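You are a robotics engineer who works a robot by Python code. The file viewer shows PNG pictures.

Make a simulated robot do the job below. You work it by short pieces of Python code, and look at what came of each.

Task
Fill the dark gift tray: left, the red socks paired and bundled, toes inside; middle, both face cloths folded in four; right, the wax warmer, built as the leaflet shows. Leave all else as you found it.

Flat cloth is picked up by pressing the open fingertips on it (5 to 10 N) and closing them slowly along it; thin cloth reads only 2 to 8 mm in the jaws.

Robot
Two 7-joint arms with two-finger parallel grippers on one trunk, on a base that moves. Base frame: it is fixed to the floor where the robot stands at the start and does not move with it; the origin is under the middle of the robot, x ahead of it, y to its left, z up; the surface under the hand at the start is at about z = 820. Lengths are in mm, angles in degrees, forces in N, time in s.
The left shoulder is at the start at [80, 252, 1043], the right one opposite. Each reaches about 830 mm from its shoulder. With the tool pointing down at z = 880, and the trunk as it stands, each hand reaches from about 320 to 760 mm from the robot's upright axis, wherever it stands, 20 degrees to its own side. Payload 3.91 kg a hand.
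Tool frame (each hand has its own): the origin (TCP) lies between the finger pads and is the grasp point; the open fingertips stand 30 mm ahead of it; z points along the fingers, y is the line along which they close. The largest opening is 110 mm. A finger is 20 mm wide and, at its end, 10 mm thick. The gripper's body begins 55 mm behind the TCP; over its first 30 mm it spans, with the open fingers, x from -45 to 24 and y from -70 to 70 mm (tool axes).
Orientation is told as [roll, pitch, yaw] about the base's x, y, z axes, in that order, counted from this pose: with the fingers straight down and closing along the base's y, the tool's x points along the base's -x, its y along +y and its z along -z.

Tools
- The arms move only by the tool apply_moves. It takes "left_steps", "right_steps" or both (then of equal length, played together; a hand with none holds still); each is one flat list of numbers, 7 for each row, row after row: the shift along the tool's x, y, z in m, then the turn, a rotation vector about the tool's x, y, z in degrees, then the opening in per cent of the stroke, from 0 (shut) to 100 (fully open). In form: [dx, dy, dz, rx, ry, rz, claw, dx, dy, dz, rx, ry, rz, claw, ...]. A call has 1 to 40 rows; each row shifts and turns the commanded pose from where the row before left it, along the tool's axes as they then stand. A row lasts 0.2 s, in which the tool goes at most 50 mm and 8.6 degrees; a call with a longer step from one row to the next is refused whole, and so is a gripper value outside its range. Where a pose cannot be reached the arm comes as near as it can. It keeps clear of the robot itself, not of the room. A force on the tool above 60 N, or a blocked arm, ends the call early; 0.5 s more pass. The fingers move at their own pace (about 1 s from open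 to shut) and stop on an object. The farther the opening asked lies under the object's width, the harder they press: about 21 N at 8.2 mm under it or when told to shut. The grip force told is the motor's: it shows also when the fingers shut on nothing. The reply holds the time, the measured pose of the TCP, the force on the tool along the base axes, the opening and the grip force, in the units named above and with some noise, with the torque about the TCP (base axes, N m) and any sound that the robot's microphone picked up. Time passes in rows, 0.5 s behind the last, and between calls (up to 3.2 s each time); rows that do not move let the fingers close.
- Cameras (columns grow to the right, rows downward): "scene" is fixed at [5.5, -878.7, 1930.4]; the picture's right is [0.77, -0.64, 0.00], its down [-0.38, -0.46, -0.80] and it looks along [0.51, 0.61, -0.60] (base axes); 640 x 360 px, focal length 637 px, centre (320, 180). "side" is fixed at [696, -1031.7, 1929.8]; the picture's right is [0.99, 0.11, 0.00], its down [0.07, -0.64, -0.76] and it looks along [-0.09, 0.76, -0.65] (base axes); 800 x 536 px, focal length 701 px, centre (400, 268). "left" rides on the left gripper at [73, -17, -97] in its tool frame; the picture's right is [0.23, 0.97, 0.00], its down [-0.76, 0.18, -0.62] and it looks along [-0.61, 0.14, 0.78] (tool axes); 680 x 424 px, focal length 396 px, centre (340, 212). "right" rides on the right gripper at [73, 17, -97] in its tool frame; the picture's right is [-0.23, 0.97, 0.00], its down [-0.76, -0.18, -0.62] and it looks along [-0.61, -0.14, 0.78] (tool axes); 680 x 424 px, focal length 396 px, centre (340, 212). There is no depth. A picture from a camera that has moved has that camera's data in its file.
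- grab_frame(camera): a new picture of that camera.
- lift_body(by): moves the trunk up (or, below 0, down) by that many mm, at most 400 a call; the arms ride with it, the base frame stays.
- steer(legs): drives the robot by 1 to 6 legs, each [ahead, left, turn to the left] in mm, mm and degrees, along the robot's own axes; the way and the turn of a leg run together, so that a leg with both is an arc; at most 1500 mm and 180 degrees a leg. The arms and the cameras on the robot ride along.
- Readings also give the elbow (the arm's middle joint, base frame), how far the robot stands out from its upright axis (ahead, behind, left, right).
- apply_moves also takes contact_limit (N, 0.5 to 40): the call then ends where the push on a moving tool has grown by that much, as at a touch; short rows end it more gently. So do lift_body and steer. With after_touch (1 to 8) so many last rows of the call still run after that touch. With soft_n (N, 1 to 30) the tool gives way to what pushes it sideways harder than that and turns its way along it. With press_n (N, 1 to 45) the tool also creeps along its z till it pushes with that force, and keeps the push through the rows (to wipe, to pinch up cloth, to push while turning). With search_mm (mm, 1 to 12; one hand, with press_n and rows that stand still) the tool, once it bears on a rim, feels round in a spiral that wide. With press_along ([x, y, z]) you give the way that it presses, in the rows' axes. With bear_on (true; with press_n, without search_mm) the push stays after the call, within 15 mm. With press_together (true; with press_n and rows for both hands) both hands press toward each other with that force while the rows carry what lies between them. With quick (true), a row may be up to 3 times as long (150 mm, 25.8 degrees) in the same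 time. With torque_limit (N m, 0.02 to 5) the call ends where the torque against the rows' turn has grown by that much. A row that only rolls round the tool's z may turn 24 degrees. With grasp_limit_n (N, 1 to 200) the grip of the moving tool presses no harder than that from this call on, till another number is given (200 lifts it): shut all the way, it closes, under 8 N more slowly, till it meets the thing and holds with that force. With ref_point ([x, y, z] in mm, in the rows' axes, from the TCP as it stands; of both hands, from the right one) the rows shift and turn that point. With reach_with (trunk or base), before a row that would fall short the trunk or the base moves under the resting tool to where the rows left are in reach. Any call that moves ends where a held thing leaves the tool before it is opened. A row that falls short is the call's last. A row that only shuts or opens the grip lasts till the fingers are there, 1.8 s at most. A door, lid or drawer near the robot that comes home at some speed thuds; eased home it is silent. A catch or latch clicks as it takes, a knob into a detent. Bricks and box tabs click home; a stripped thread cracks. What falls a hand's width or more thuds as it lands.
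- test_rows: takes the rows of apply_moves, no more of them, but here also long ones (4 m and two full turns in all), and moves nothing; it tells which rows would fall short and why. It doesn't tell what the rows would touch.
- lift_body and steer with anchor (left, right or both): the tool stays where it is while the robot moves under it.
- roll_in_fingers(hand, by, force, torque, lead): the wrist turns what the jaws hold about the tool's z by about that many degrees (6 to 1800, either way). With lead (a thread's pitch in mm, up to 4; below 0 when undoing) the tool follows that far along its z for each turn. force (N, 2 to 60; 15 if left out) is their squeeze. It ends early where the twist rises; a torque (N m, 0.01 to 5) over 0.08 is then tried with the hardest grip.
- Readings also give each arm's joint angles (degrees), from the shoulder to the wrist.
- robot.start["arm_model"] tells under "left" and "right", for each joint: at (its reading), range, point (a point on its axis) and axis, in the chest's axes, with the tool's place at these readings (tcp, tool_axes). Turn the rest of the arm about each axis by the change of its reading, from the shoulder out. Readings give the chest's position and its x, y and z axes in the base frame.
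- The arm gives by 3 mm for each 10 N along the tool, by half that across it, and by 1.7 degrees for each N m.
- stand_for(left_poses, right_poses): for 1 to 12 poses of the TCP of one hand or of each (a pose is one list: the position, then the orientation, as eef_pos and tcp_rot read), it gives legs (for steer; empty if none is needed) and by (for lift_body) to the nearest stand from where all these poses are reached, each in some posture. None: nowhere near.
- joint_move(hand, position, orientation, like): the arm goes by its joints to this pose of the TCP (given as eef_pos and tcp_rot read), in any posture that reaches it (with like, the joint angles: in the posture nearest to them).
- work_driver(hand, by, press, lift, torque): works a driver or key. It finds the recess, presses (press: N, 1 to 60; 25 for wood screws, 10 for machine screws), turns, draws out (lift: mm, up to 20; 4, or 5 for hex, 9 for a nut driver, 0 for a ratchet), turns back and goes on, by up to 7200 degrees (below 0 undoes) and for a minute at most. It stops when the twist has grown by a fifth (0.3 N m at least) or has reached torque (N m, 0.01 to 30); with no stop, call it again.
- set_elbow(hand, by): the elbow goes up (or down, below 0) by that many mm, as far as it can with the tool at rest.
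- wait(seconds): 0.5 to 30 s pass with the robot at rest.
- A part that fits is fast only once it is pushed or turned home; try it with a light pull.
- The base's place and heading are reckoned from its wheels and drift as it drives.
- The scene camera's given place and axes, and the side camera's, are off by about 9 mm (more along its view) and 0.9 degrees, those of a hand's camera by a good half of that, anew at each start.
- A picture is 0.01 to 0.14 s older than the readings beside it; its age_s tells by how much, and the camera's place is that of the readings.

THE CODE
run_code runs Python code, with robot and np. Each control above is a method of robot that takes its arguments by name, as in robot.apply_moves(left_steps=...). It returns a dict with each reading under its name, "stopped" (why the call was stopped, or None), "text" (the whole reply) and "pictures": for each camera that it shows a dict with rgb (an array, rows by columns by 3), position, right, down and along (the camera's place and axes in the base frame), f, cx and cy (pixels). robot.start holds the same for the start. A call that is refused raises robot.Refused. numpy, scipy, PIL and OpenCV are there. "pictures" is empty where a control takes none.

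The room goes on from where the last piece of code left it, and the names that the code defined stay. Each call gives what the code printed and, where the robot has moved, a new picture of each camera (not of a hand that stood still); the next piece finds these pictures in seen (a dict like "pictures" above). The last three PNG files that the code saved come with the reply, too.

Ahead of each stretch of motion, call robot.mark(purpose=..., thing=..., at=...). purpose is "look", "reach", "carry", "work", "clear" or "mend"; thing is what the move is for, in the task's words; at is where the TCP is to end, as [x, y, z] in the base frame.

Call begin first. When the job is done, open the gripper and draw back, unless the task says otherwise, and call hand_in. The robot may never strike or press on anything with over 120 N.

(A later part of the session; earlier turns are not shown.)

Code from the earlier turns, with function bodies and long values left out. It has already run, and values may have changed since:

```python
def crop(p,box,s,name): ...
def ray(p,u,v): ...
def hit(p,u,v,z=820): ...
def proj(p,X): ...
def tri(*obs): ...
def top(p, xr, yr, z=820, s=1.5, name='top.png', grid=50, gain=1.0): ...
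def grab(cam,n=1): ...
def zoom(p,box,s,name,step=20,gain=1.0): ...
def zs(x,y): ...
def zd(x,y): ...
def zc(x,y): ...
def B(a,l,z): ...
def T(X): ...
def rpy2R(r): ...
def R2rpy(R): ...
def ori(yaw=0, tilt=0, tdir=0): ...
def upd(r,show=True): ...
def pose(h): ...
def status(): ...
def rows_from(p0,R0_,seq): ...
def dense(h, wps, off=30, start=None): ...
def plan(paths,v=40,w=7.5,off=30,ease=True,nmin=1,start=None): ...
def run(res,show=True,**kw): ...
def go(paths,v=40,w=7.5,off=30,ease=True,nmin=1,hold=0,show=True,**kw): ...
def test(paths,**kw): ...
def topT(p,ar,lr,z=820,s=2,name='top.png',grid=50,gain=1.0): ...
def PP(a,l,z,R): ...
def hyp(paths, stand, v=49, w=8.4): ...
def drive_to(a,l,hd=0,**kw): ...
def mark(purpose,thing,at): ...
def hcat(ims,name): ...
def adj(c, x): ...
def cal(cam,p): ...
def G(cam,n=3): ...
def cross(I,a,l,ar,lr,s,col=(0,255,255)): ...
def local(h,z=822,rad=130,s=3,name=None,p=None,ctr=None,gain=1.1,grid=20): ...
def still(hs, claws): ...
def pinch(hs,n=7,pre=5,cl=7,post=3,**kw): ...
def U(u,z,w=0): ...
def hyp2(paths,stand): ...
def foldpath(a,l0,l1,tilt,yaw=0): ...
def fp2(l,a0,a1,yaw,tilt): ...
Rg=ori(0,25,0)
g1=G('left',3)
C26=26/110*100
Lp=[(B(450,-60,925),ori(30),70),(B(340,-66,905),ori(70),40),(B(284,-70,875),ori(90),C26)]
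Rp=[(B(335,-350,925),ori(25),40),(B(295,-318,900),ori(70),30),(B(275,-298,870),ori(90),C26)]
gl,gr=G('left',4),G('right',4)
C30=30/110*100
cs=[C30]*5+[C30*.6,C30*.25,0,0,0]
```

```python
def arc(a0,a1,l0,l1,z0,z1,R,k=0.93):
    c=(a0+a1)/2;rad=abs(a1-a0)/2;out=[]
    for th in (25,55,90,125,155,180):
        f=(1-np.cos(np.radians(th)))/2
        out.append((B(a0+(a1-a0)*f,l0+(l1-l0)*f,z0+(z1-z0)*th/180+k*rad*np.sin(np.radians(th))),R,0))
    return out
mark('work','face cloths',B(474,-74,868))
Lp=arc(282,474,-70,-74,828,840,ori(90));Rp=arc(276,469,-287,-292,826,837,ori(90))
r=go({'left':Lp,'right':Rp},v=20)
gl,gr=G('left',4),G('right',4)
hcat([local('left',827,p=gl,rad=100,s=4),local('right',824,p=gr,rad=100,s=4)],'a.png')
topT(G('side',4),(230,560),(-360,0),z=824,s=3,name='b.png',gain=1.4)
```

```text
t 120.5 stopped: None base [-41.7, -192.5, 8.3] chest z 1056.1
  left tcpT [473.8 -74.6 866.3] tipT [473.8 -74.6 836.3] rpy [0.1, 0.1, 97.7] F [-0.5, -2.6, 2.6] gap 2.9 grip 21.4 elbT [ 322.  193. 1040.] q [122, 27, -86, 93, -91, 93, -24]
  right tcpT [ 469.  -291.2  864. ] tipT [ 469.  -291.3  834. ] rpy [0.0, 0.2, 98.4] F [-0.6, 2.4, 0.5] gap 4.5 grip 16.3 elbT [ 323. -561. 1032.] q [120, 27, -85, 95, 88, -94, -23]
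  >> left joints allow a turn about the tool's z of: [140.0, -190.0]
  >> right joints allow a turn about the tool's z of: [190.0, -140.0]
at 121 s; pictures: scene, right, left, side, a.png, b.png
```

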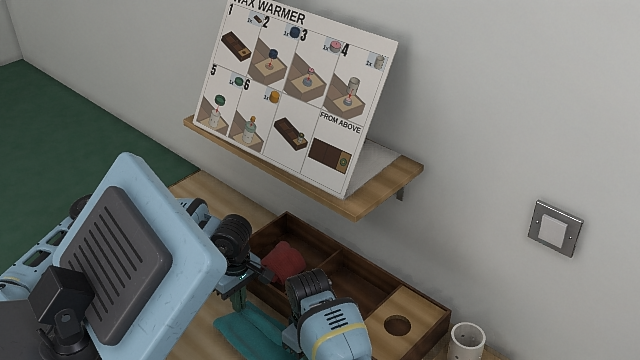

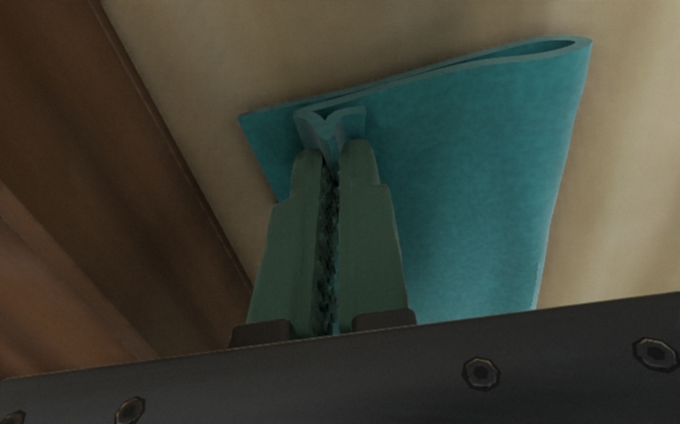

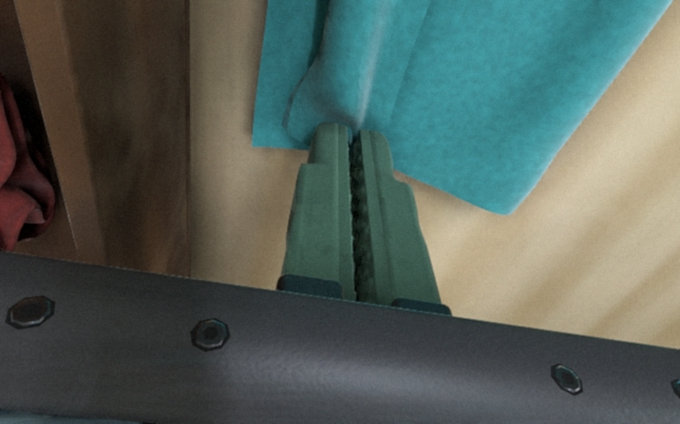

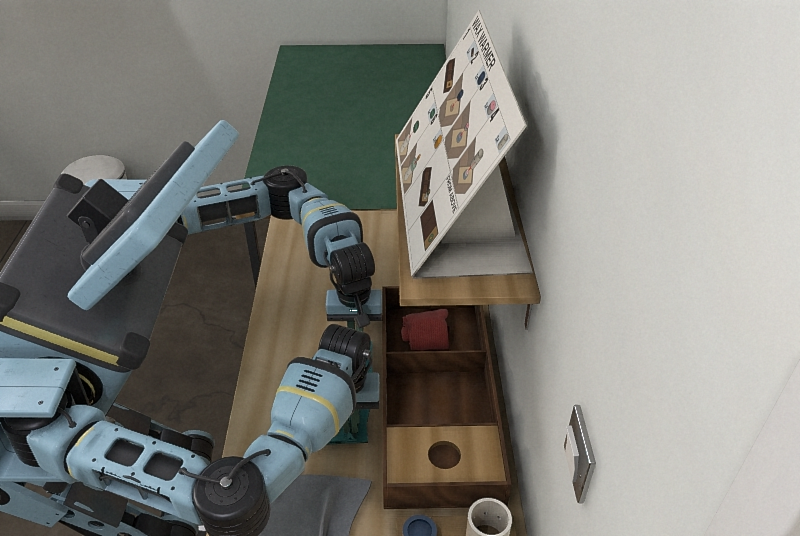

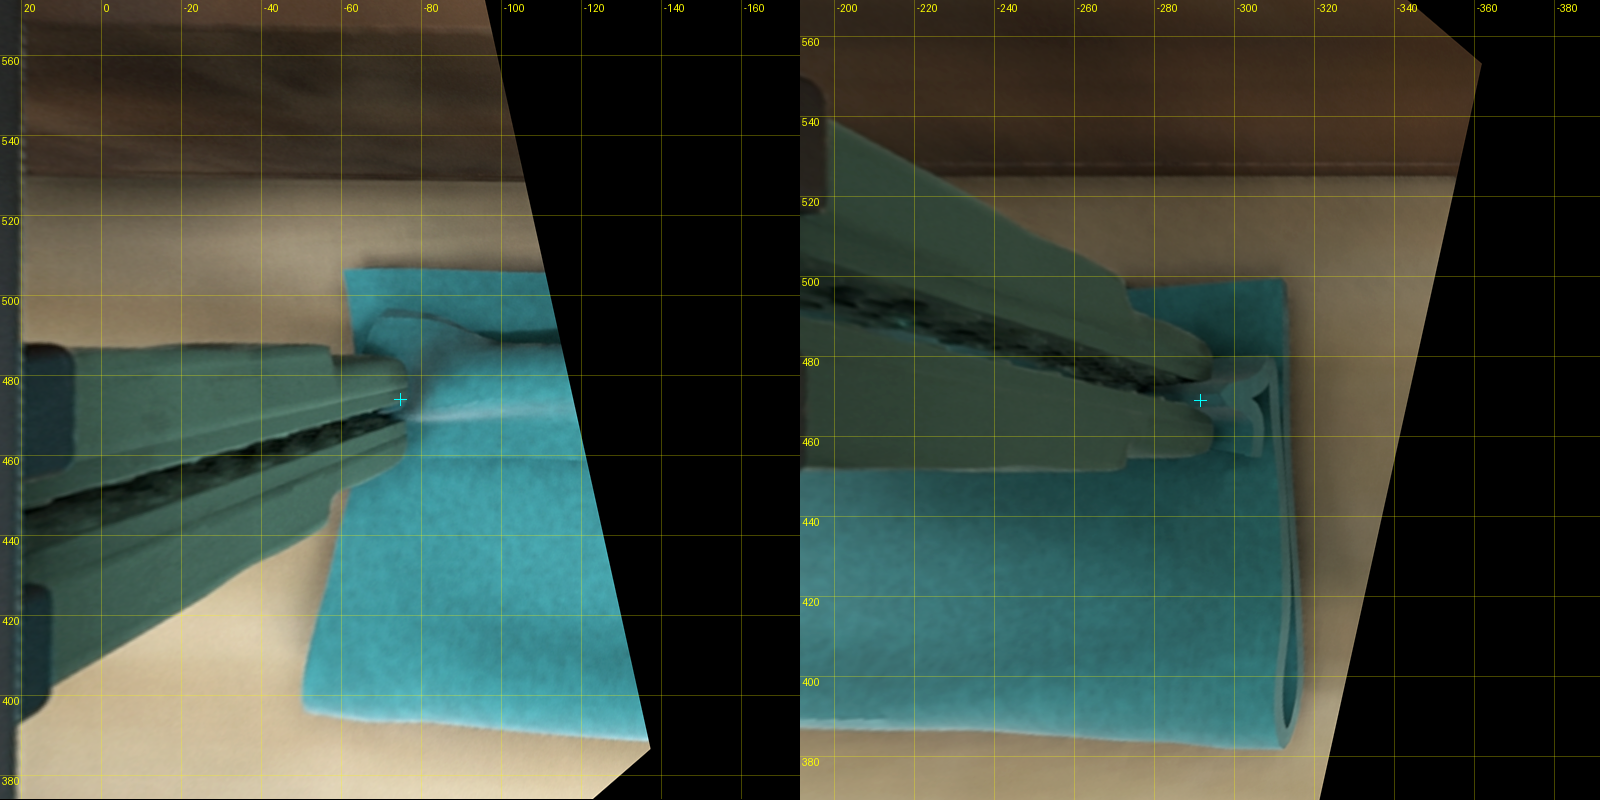

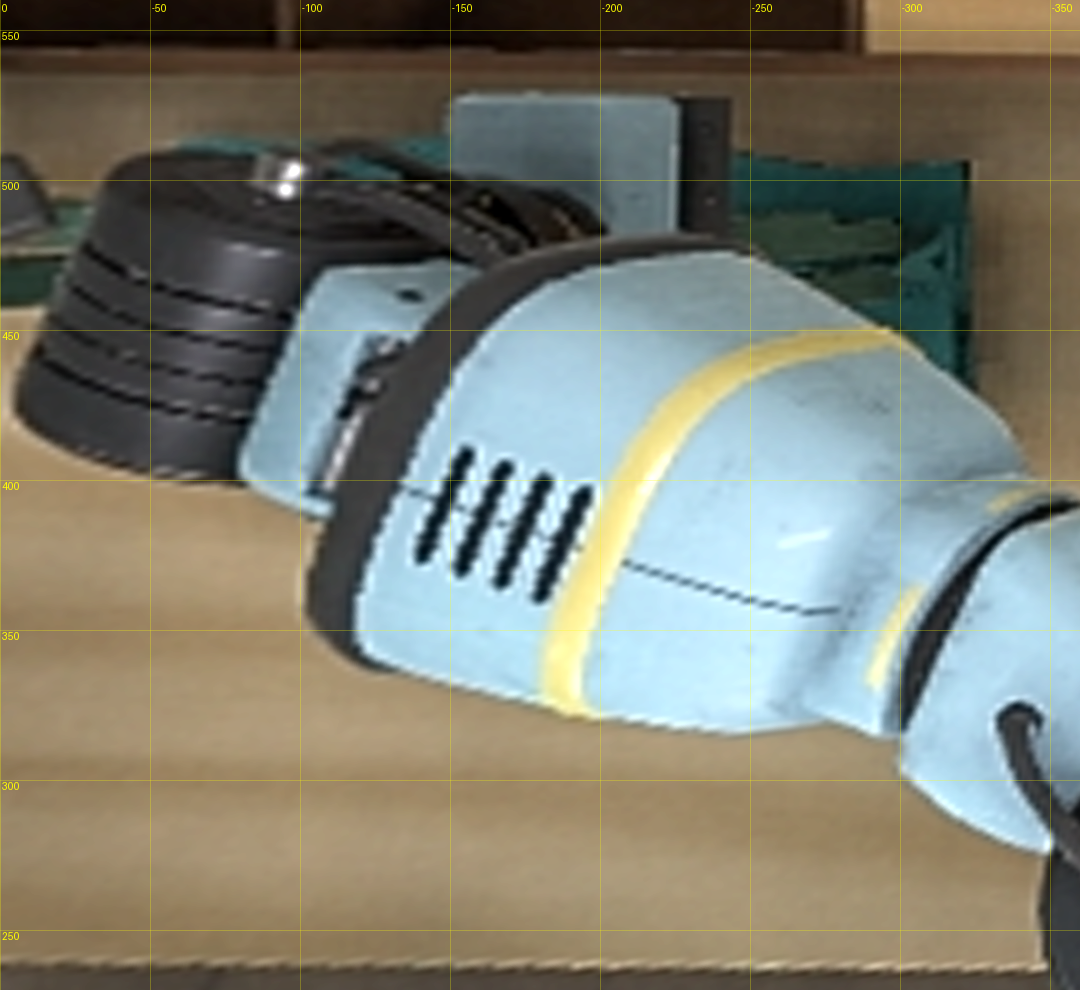

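```python
mark('mend','face cloths',B(441,-76,868))
Lp=[(B(452,-76,868),ori(90),0),(B(410,-76,900),None,0),(B(366,-76,906),None,0)]
Rp=[(B(447,-290,865),ori(90),0),(B(405,-290,897),None,0),(B(361,-289,903),None,0)]
r=go({'left':Lp,'right':Rp},v=22)
gl,gr=G('left',4),G('right',4)
hcat([local('left',827,p=gl,rad=130,s=3,ctr=(410,-80,0)),local('right',824,p=gr,rad=130,s=3,ctr=(410,-280,0))],'a.png')
hcat([zoom(G('side',4),(250,300,400,470),5,None,0,1.5),zoom(G('scene',4),(170,260,320,360),5,None,0,1.5)],'b.png')
```

```text
t 122.6 stopped: None base [-41.6, -192.5, 8.3] chest z 1055.2
  left tcpT [366.4 -76.3 935.8] tipT [366.3 -76.2 905.8] rpy [0.3, -0.3, 98.2] F [0.2, 0.0, 0.1] gap 2.9 grip 21.3 elbT [ 308.  221. 1077.] q [129, 32, -82, 116, -80, 99, -6]
  right tcpT [ 361.4 -290.1  933. ] tipT [ 361.3 -290.1  903. ] rpy [0.2, -0.1, 97.8] F [-0.3, -0.4, -0.4] gap 4.5 grip 16.4 elbT [ 310. -590. 1070.] q [127, 33, -80, 117, 99, -99, -4]
  >> left joints allow a turn about the tool's z of: [160.0, -180.0]
  >> right joints allow a turn about the tool's z of: [180.0, -170.0]
at 123 s; pictures: scene, right, left, side, a.png, b.png
```

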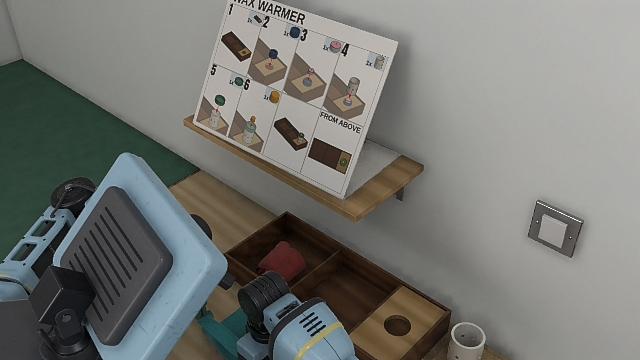

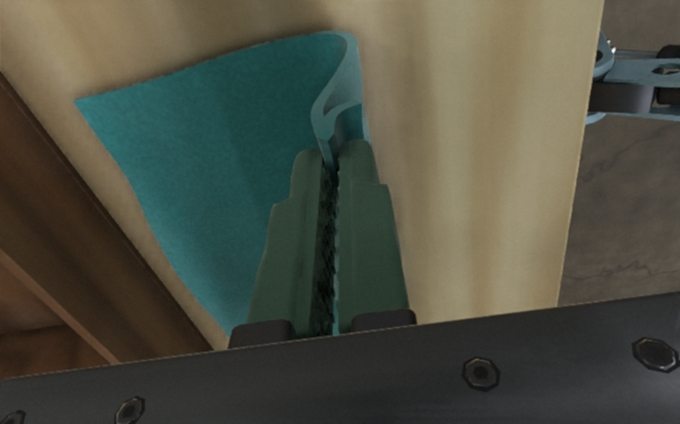

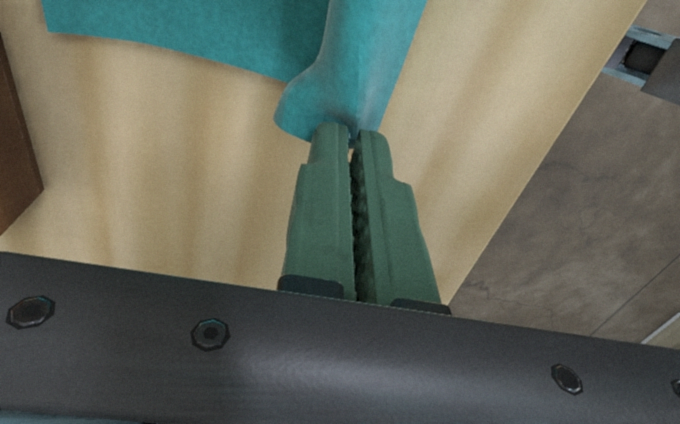

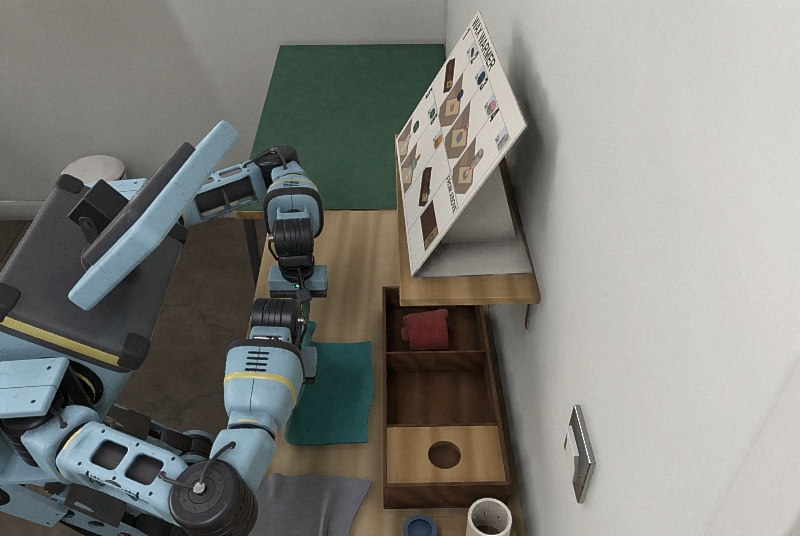

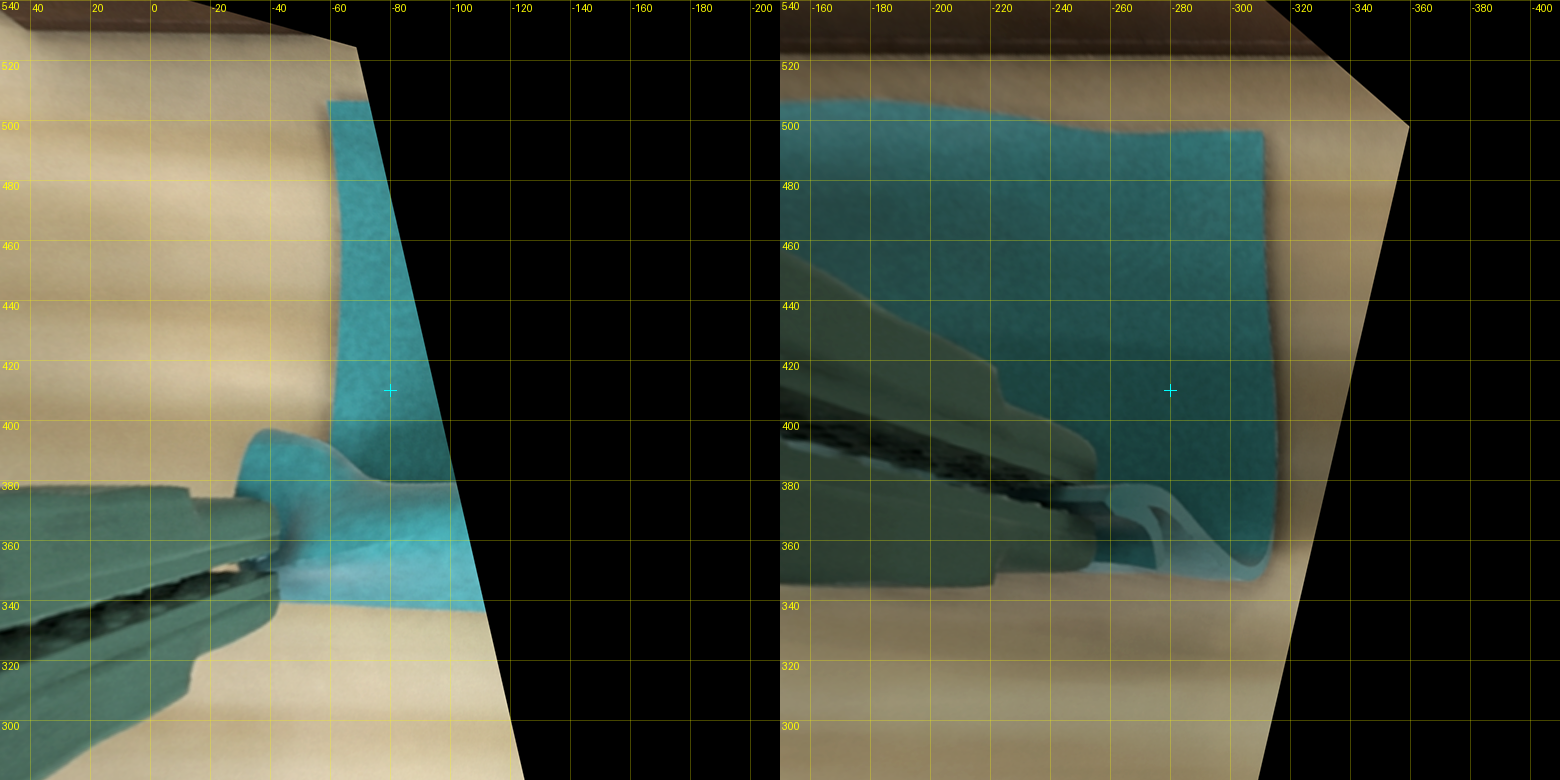

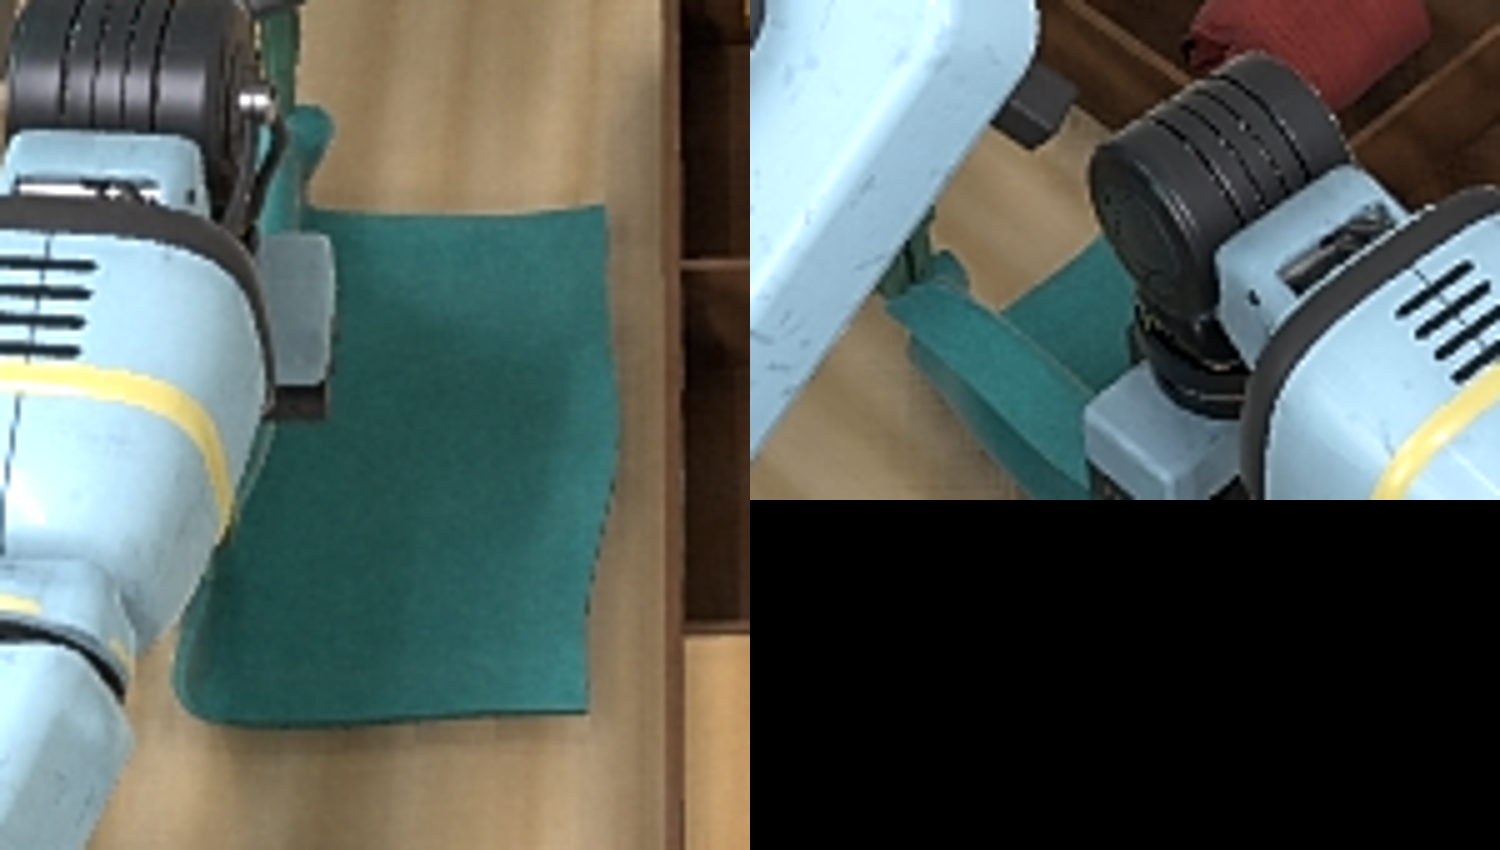

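```python
mark('work','face cloths',B(434,-76,868))
Lp=[(B(398,-76,890),ori(90),0),(B(424,-76,864),None,0),(B(436,-76,839),None,0)]
Rp=[(B(394,-290,887),ori(90),0),(B(420,-290,861),None,0),(B(432,-290,836),None,0)]
r=go({'left':Lp,'right':Rp},v=18)
gl,gr=G('left',4),G('right',4)
hcat([local('left',832,p=gl,rad=100,s=4,ctr=(430,-80,0)),local('right',828,p=gr,rad=100,s=4,ctr=(430,-280,0))],'a.png')
```

```text
t 124.8 stopped: None base [-41.6, -192.5, 8.3] chest z 1055.3
  left tcpT [435.9 -76.2 869. ] tipT [435.9 -76.3 839. ] rpy [0.1, 0.1, 98.1] F [-0.3, 0.2, 0.6] gap 2.9 grip 21.1 elbT [ 316.  208. 1039.] q [122, 30, -86, 102, -90, 94, -17]
  right tcpT [ 431.6 -289.1  867.1] tipT [ 431.5 -289.   837.1] rpy [0.1, -0.2, 97.8] F [-0.1, -0.1, 0.5] gap 4.5 grip 16.0 elbT [ 318. -575. 1032.] q [120, 30, -84, 104, 89, -95, -16]
  >> left joints allow a turn about the tool's z of: [150.0, -190.0]
  >> right joints allow a turn about the tool's z of: [190.0, -150.0]
at 125 s; pictures: scene, right, left, side, a.png
```

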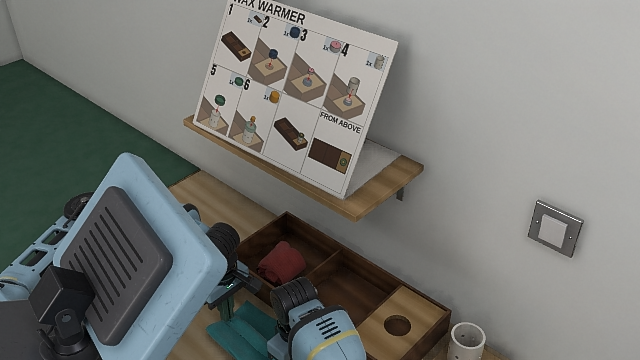

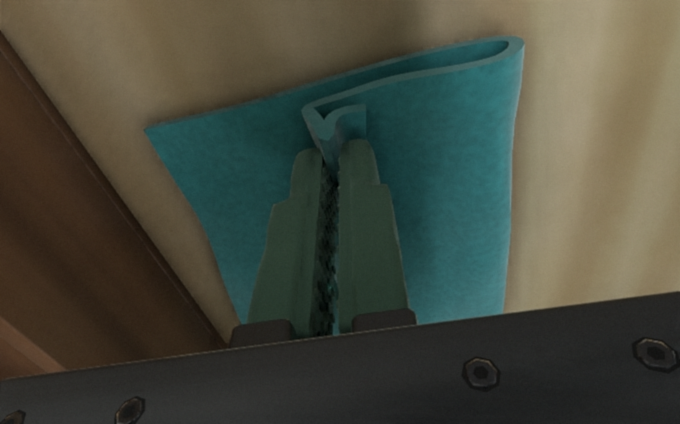

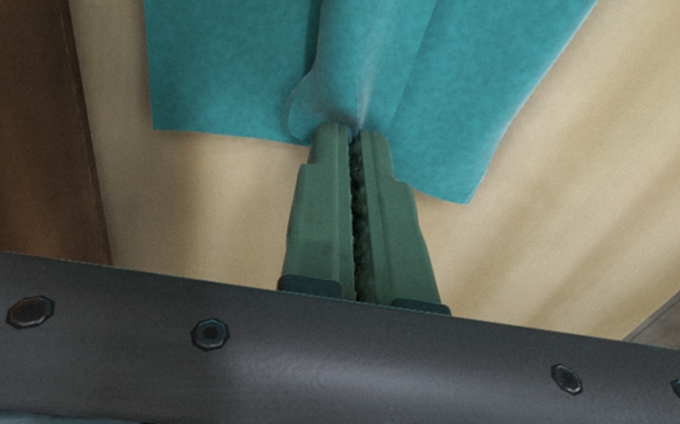

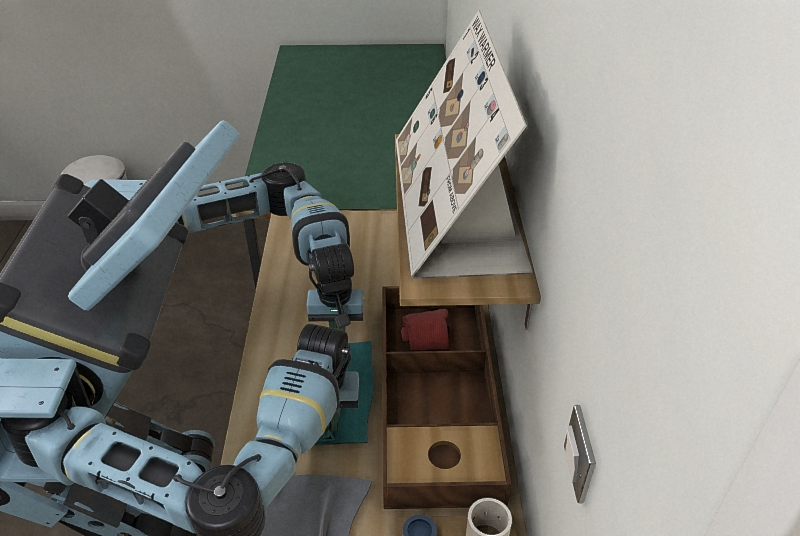

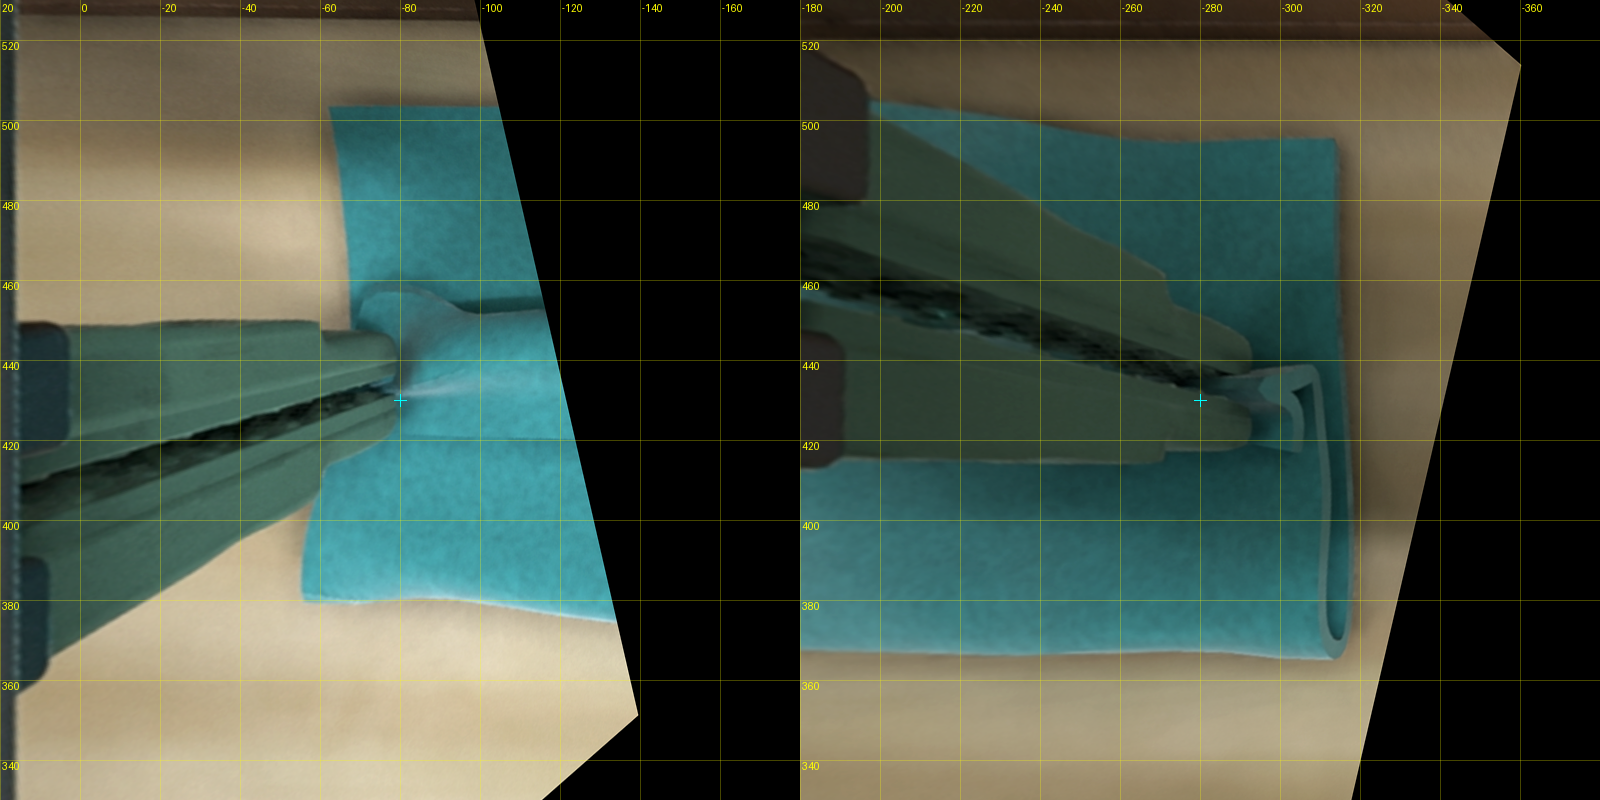

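```python
mark('clear','face cloths',B(470,-76,920))
r=run(plan({'left':[(B(448,-76,845),None,0),(B(454,-76,847),None,22)],'right':[(B(441,-289,843),None,0),(B(448,-289,845),None,22)]},v=5,ease=False),show=False)
r=go({'left':[(B(462,-76,865),None,22),(B(462,-70,890),None,22)],'right':[(B(456,-289,863),None,22),(B(456,-292,888),None,22)]},v=22)
gl,gr=G('left',4),G('right',4)
hcat([local('left',832,p=gl,rad=100,s=4,ctr=(440,-80,0)),local('right',828,p=gr,rad=100,s=4,ctr=(440,-260,0))],'a.png')
```

```text
t 127.7 stopped: None base [-41.6, -192.5, 8.3] chest z 1056.1
  left tcpT [462.5 -70.4 920.1] tipT [462.5 -70.4 890.1] rpy [0.1, 0.0, 98.2] F [0.2, 0.2, 0.0] gap 24.3 grip 0.1 elbT [ 319.  199. 1064.] q [126, 28, -83, 95, -86, 98, -22]
  right tcpT [ 456.5 -292.3  917.8] tipT [ 456.4 -292.2  887.8] rpy [0.2, -0.1, 97.8] F [-0.3, -0.2, -0.7] gap 24.3 grip 0.2 elbT [ 321. -565. 1059.] q [125, 28, -82, 97, 93, -99, -20]
  >> left joints allow a turn about the tool's z of: [150.0, -190.0]
  >> right joints allow a turn about the tool's z of: [190.0, -150.0]
at 128 s; pictures: scene, right, left, side, a.png
```

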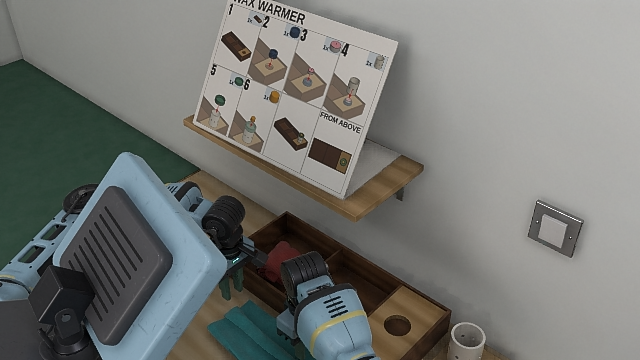

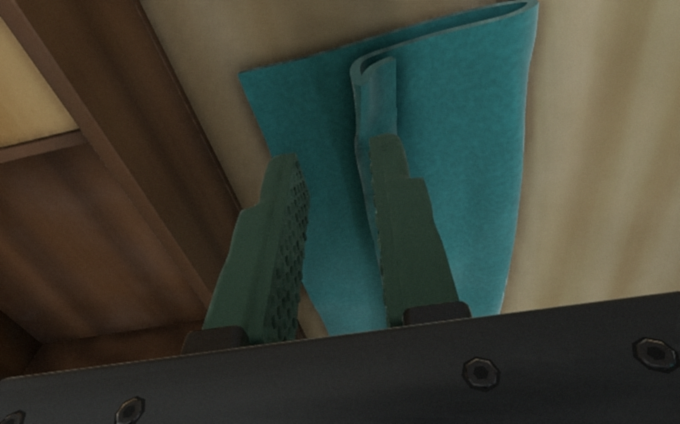

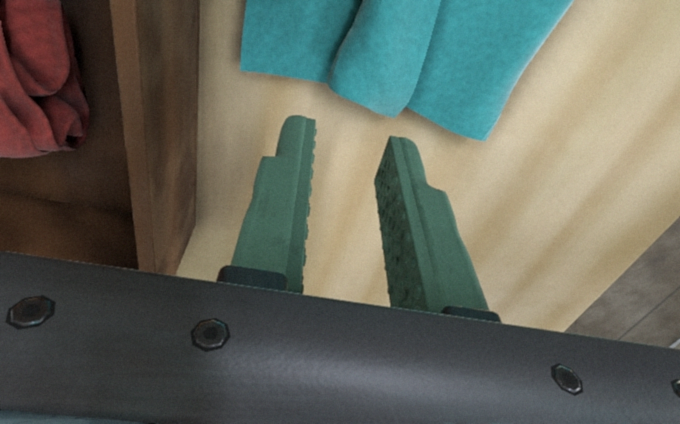

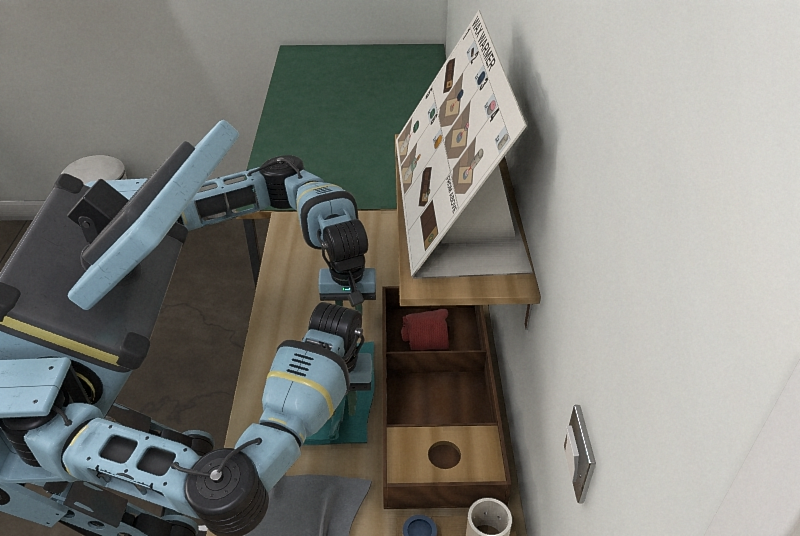

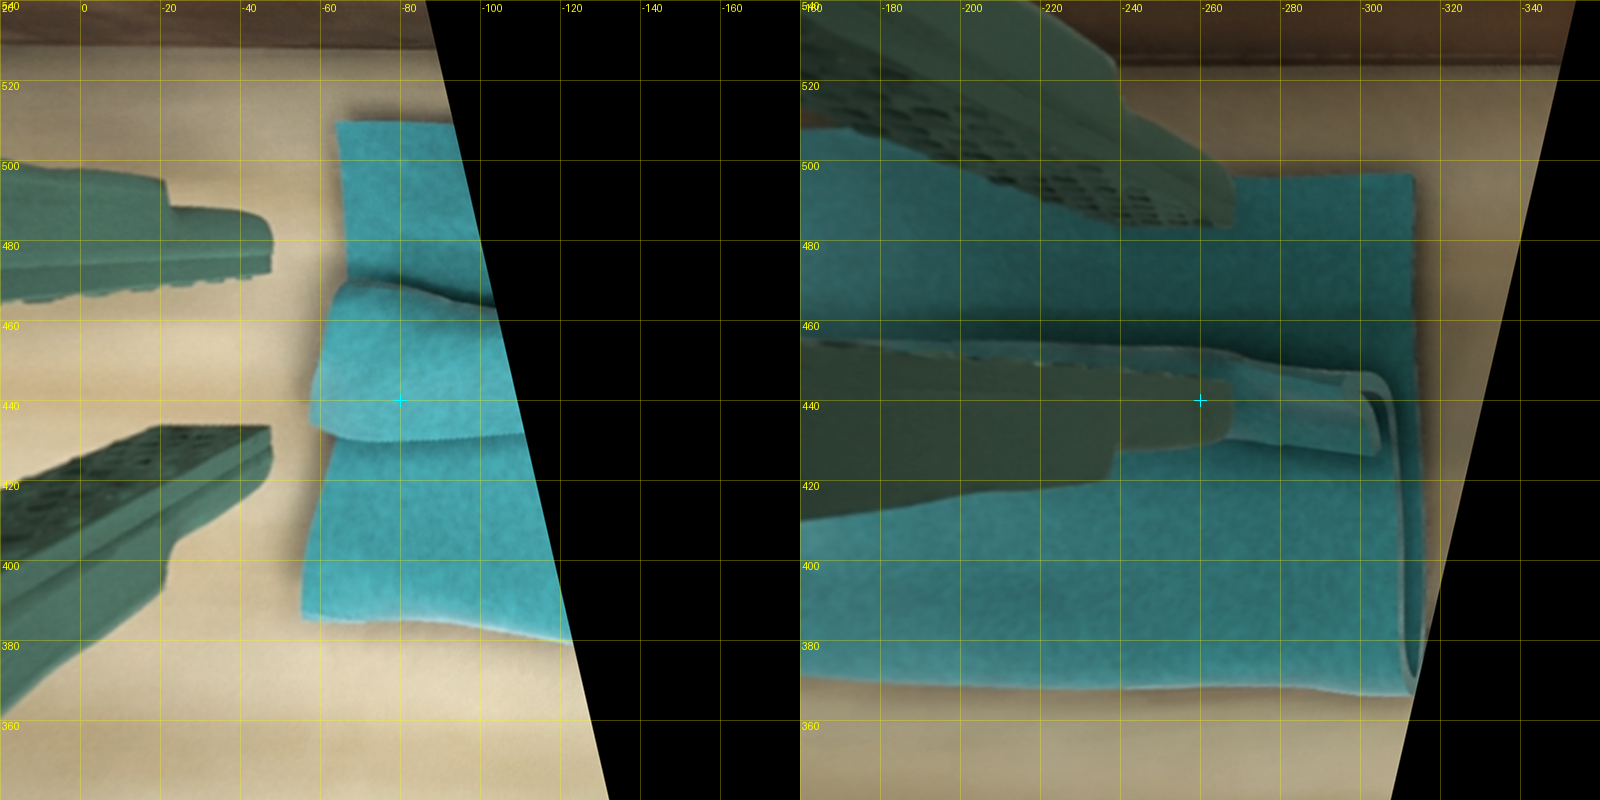

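```python
mark('work','face cloths',B(505,-100,864))
Lp=[(B(420,-95,868),ori(90),4),(B(411,-100,838),None,0),(B(428,-100,834),None,0),(B(470,-100,834),None,0),(B(506,-100,834),None,0),(B(500,-98,885),None,0)]
Rp=[(B(415,-280,866),ori(90),4),(B(406,-275,835.5),None,0),(B(423,-275,831.5),None,0),(B(465,-275,831.5),None,0),(B(501,-275,831.5),None,0),(B(495,-277,883),None,0)]
r=go({'left':Lp[:2],'right':Rp[:2]},v=22,show=False)
r=go({'left':Lp[2:5],'right':Rp[2:5]},v=12,ease=False)
gl,gr=G('left',4),G('right',4)
hcat([local('left',830,p=gl,rad=100,s=4,ctr=(440,-100,0)),local('right',827,p=gr,rad=100,s=4,ctr=(440,-260,0))],'a.png')
```

```text
t 131.3 stopped: None base [-41.6, -192.5, 8.3] chest z 1055.3
  left tcpT [ 506.6 -101.1  864.8] tipT [ 506.5 -101.1  834.8] rpy [0.2, 0.0, 97.9] F [-0.4, -0.1, -0.5] gap 0.0 grip 14.5 elbT [ 335.  155. 1040.] q [122, 20, -86, 82, -91, 93, -28]
  right tcpT [ 501.  -275.3  860.9] tipT [ 501.1 -275.4  830.9] rpy [-0.2, 0.2, 98.3] F [-0.1, 0.0, -0.1] gap 0.0 grip 16.2 elbT [ 333. -534. 1035.] q [121, 22, -86, 85, 87, -93, -27]
  >> left joints allow a turn about the tool's z of: [140.0, -200.0]
  >> right joints allow a turn about the tool's z of: [200.0, -140.0]
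at 131 s; pictures: scene, right, left, side, a.png
```

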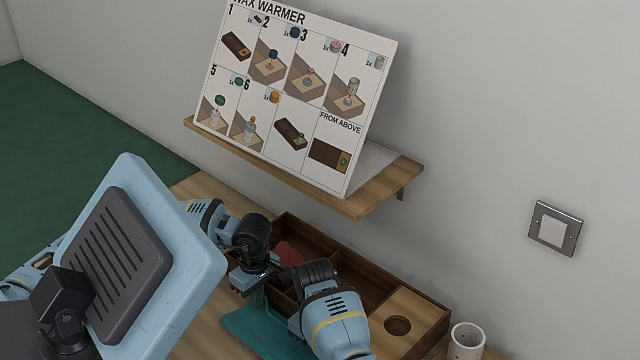

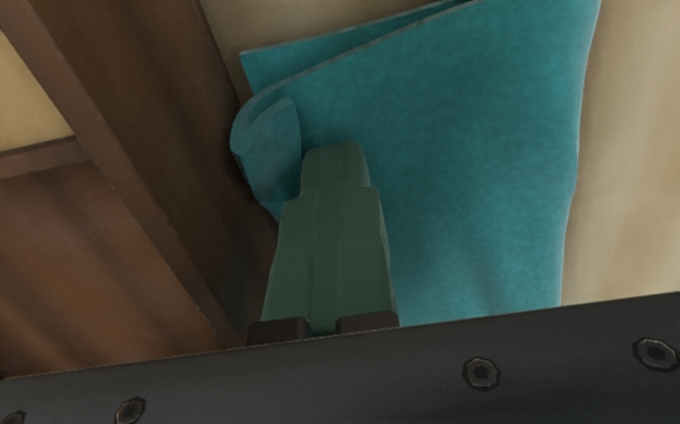

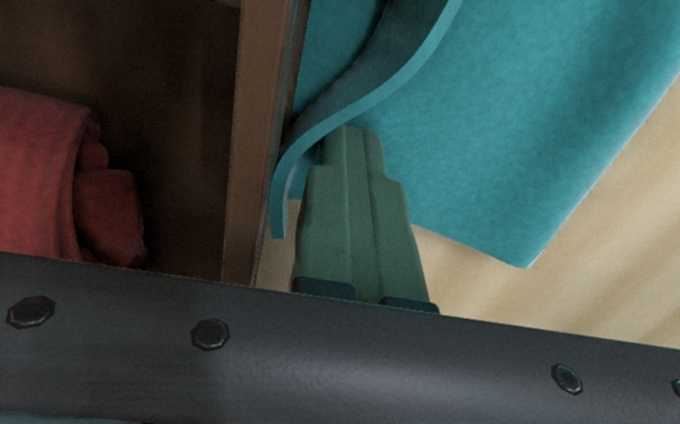

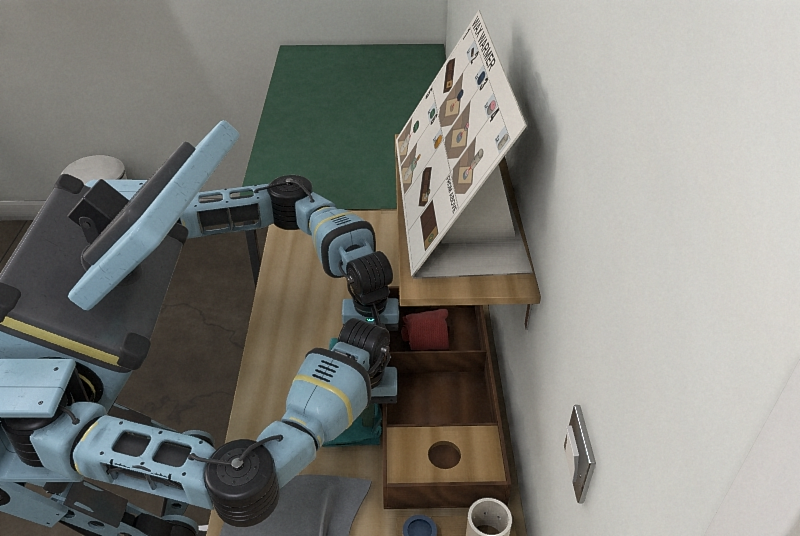

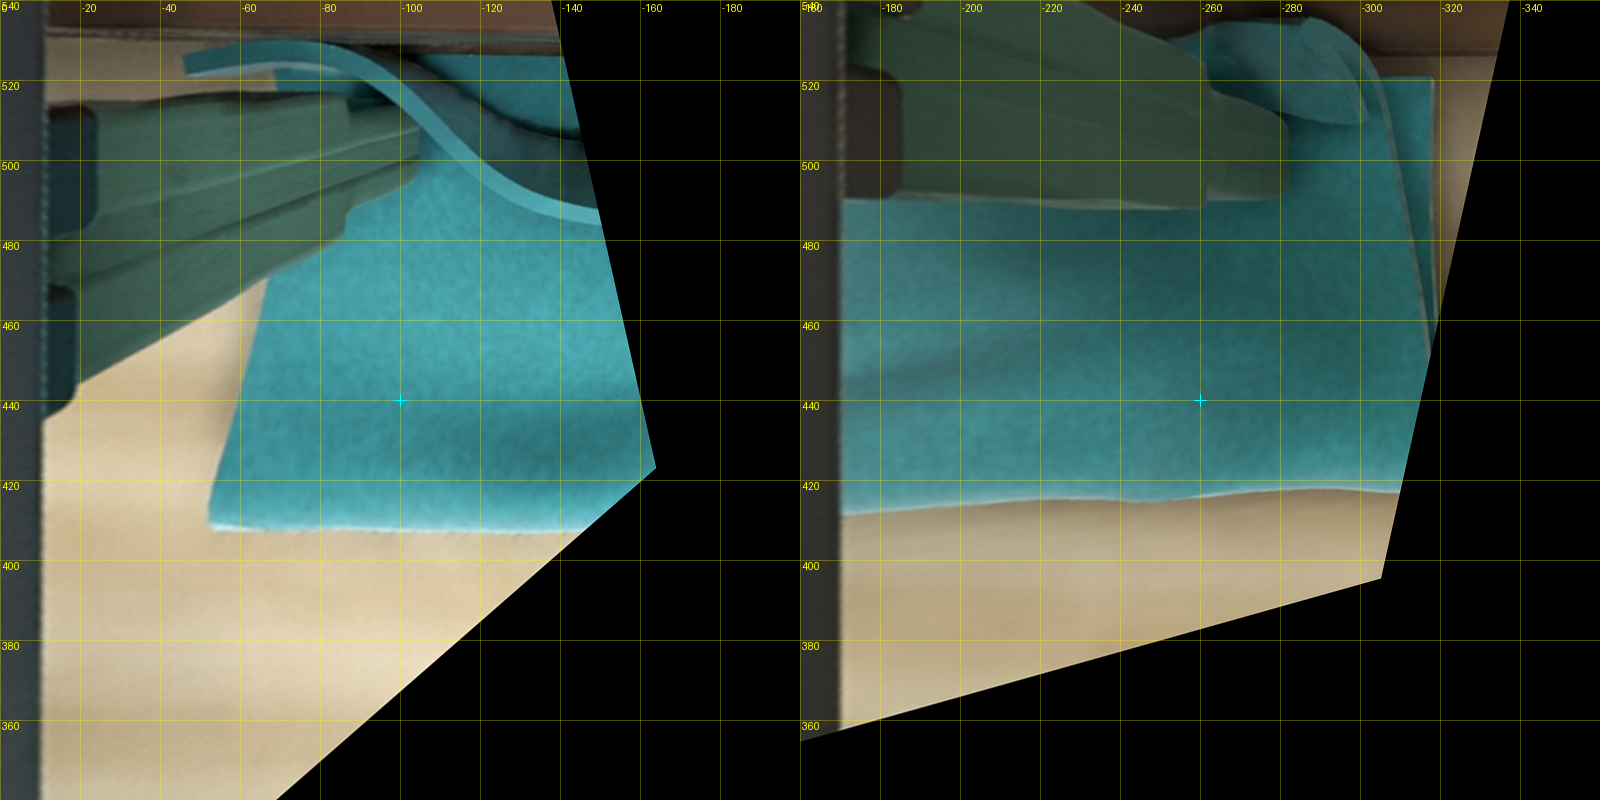

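```python
mark('mend','face cloths',B(480,-100,920))
r=go({'left':[(B(502,-100,860),None,10),(B(480,-95,890),None,C26)],'right':[(B(497,-276,858),None,10),(B(478,-280,888),None,C26)]},v=22)
gl,gr=G('left',4),G('right',4)
hcat([local('left',830,p=gl,rad=100,s=4,ctr=(460,-100,0)),local('right',827,p=gr,rad=100,s=4,ctr=(460,-240,0))],'a.png')
hcat([zoom(G('side',4),(300,320,400,460),6,None,0,1.5),zoom(G('scene',4),(200,270,340,360),6,None,0,1.5)],'b.png')
```

```text
t 132.8 stopped: None base [-41.6, -192.5, 8.3] chest z 1055.7
  left tcpT [479.3 -94.6 920. ] tipT [479.3 -94.7 890. ] rpy [-0.1, 0.1, 97.8] F [0.6, 0.2, -0.4] gap 25.9 grip 0.1 elbT [ 329.  172. 1066.] q [126, 23, -83, 89, -87, 98, -24]
  right tcpT [ 477.4 -279.6  918.4] tipT [ 477.6 -279.6  888.4] rpy [-0.4, 0.1, 98.3] F [0.4, -0.4, -0.3] gap 25.9 grip 0.0 elbT [ 329. -547. 1063.] q [126, 25, -83, 91, 92, -98, -24]
  >> left joints allow a turn about the tool's z of: [140.0, -190.0]
  >> right joints allow a turn about the tool's z of: [190.0, -140.0]
at 133 s; pictures: scene, right, left, side, a.png, b.png
```

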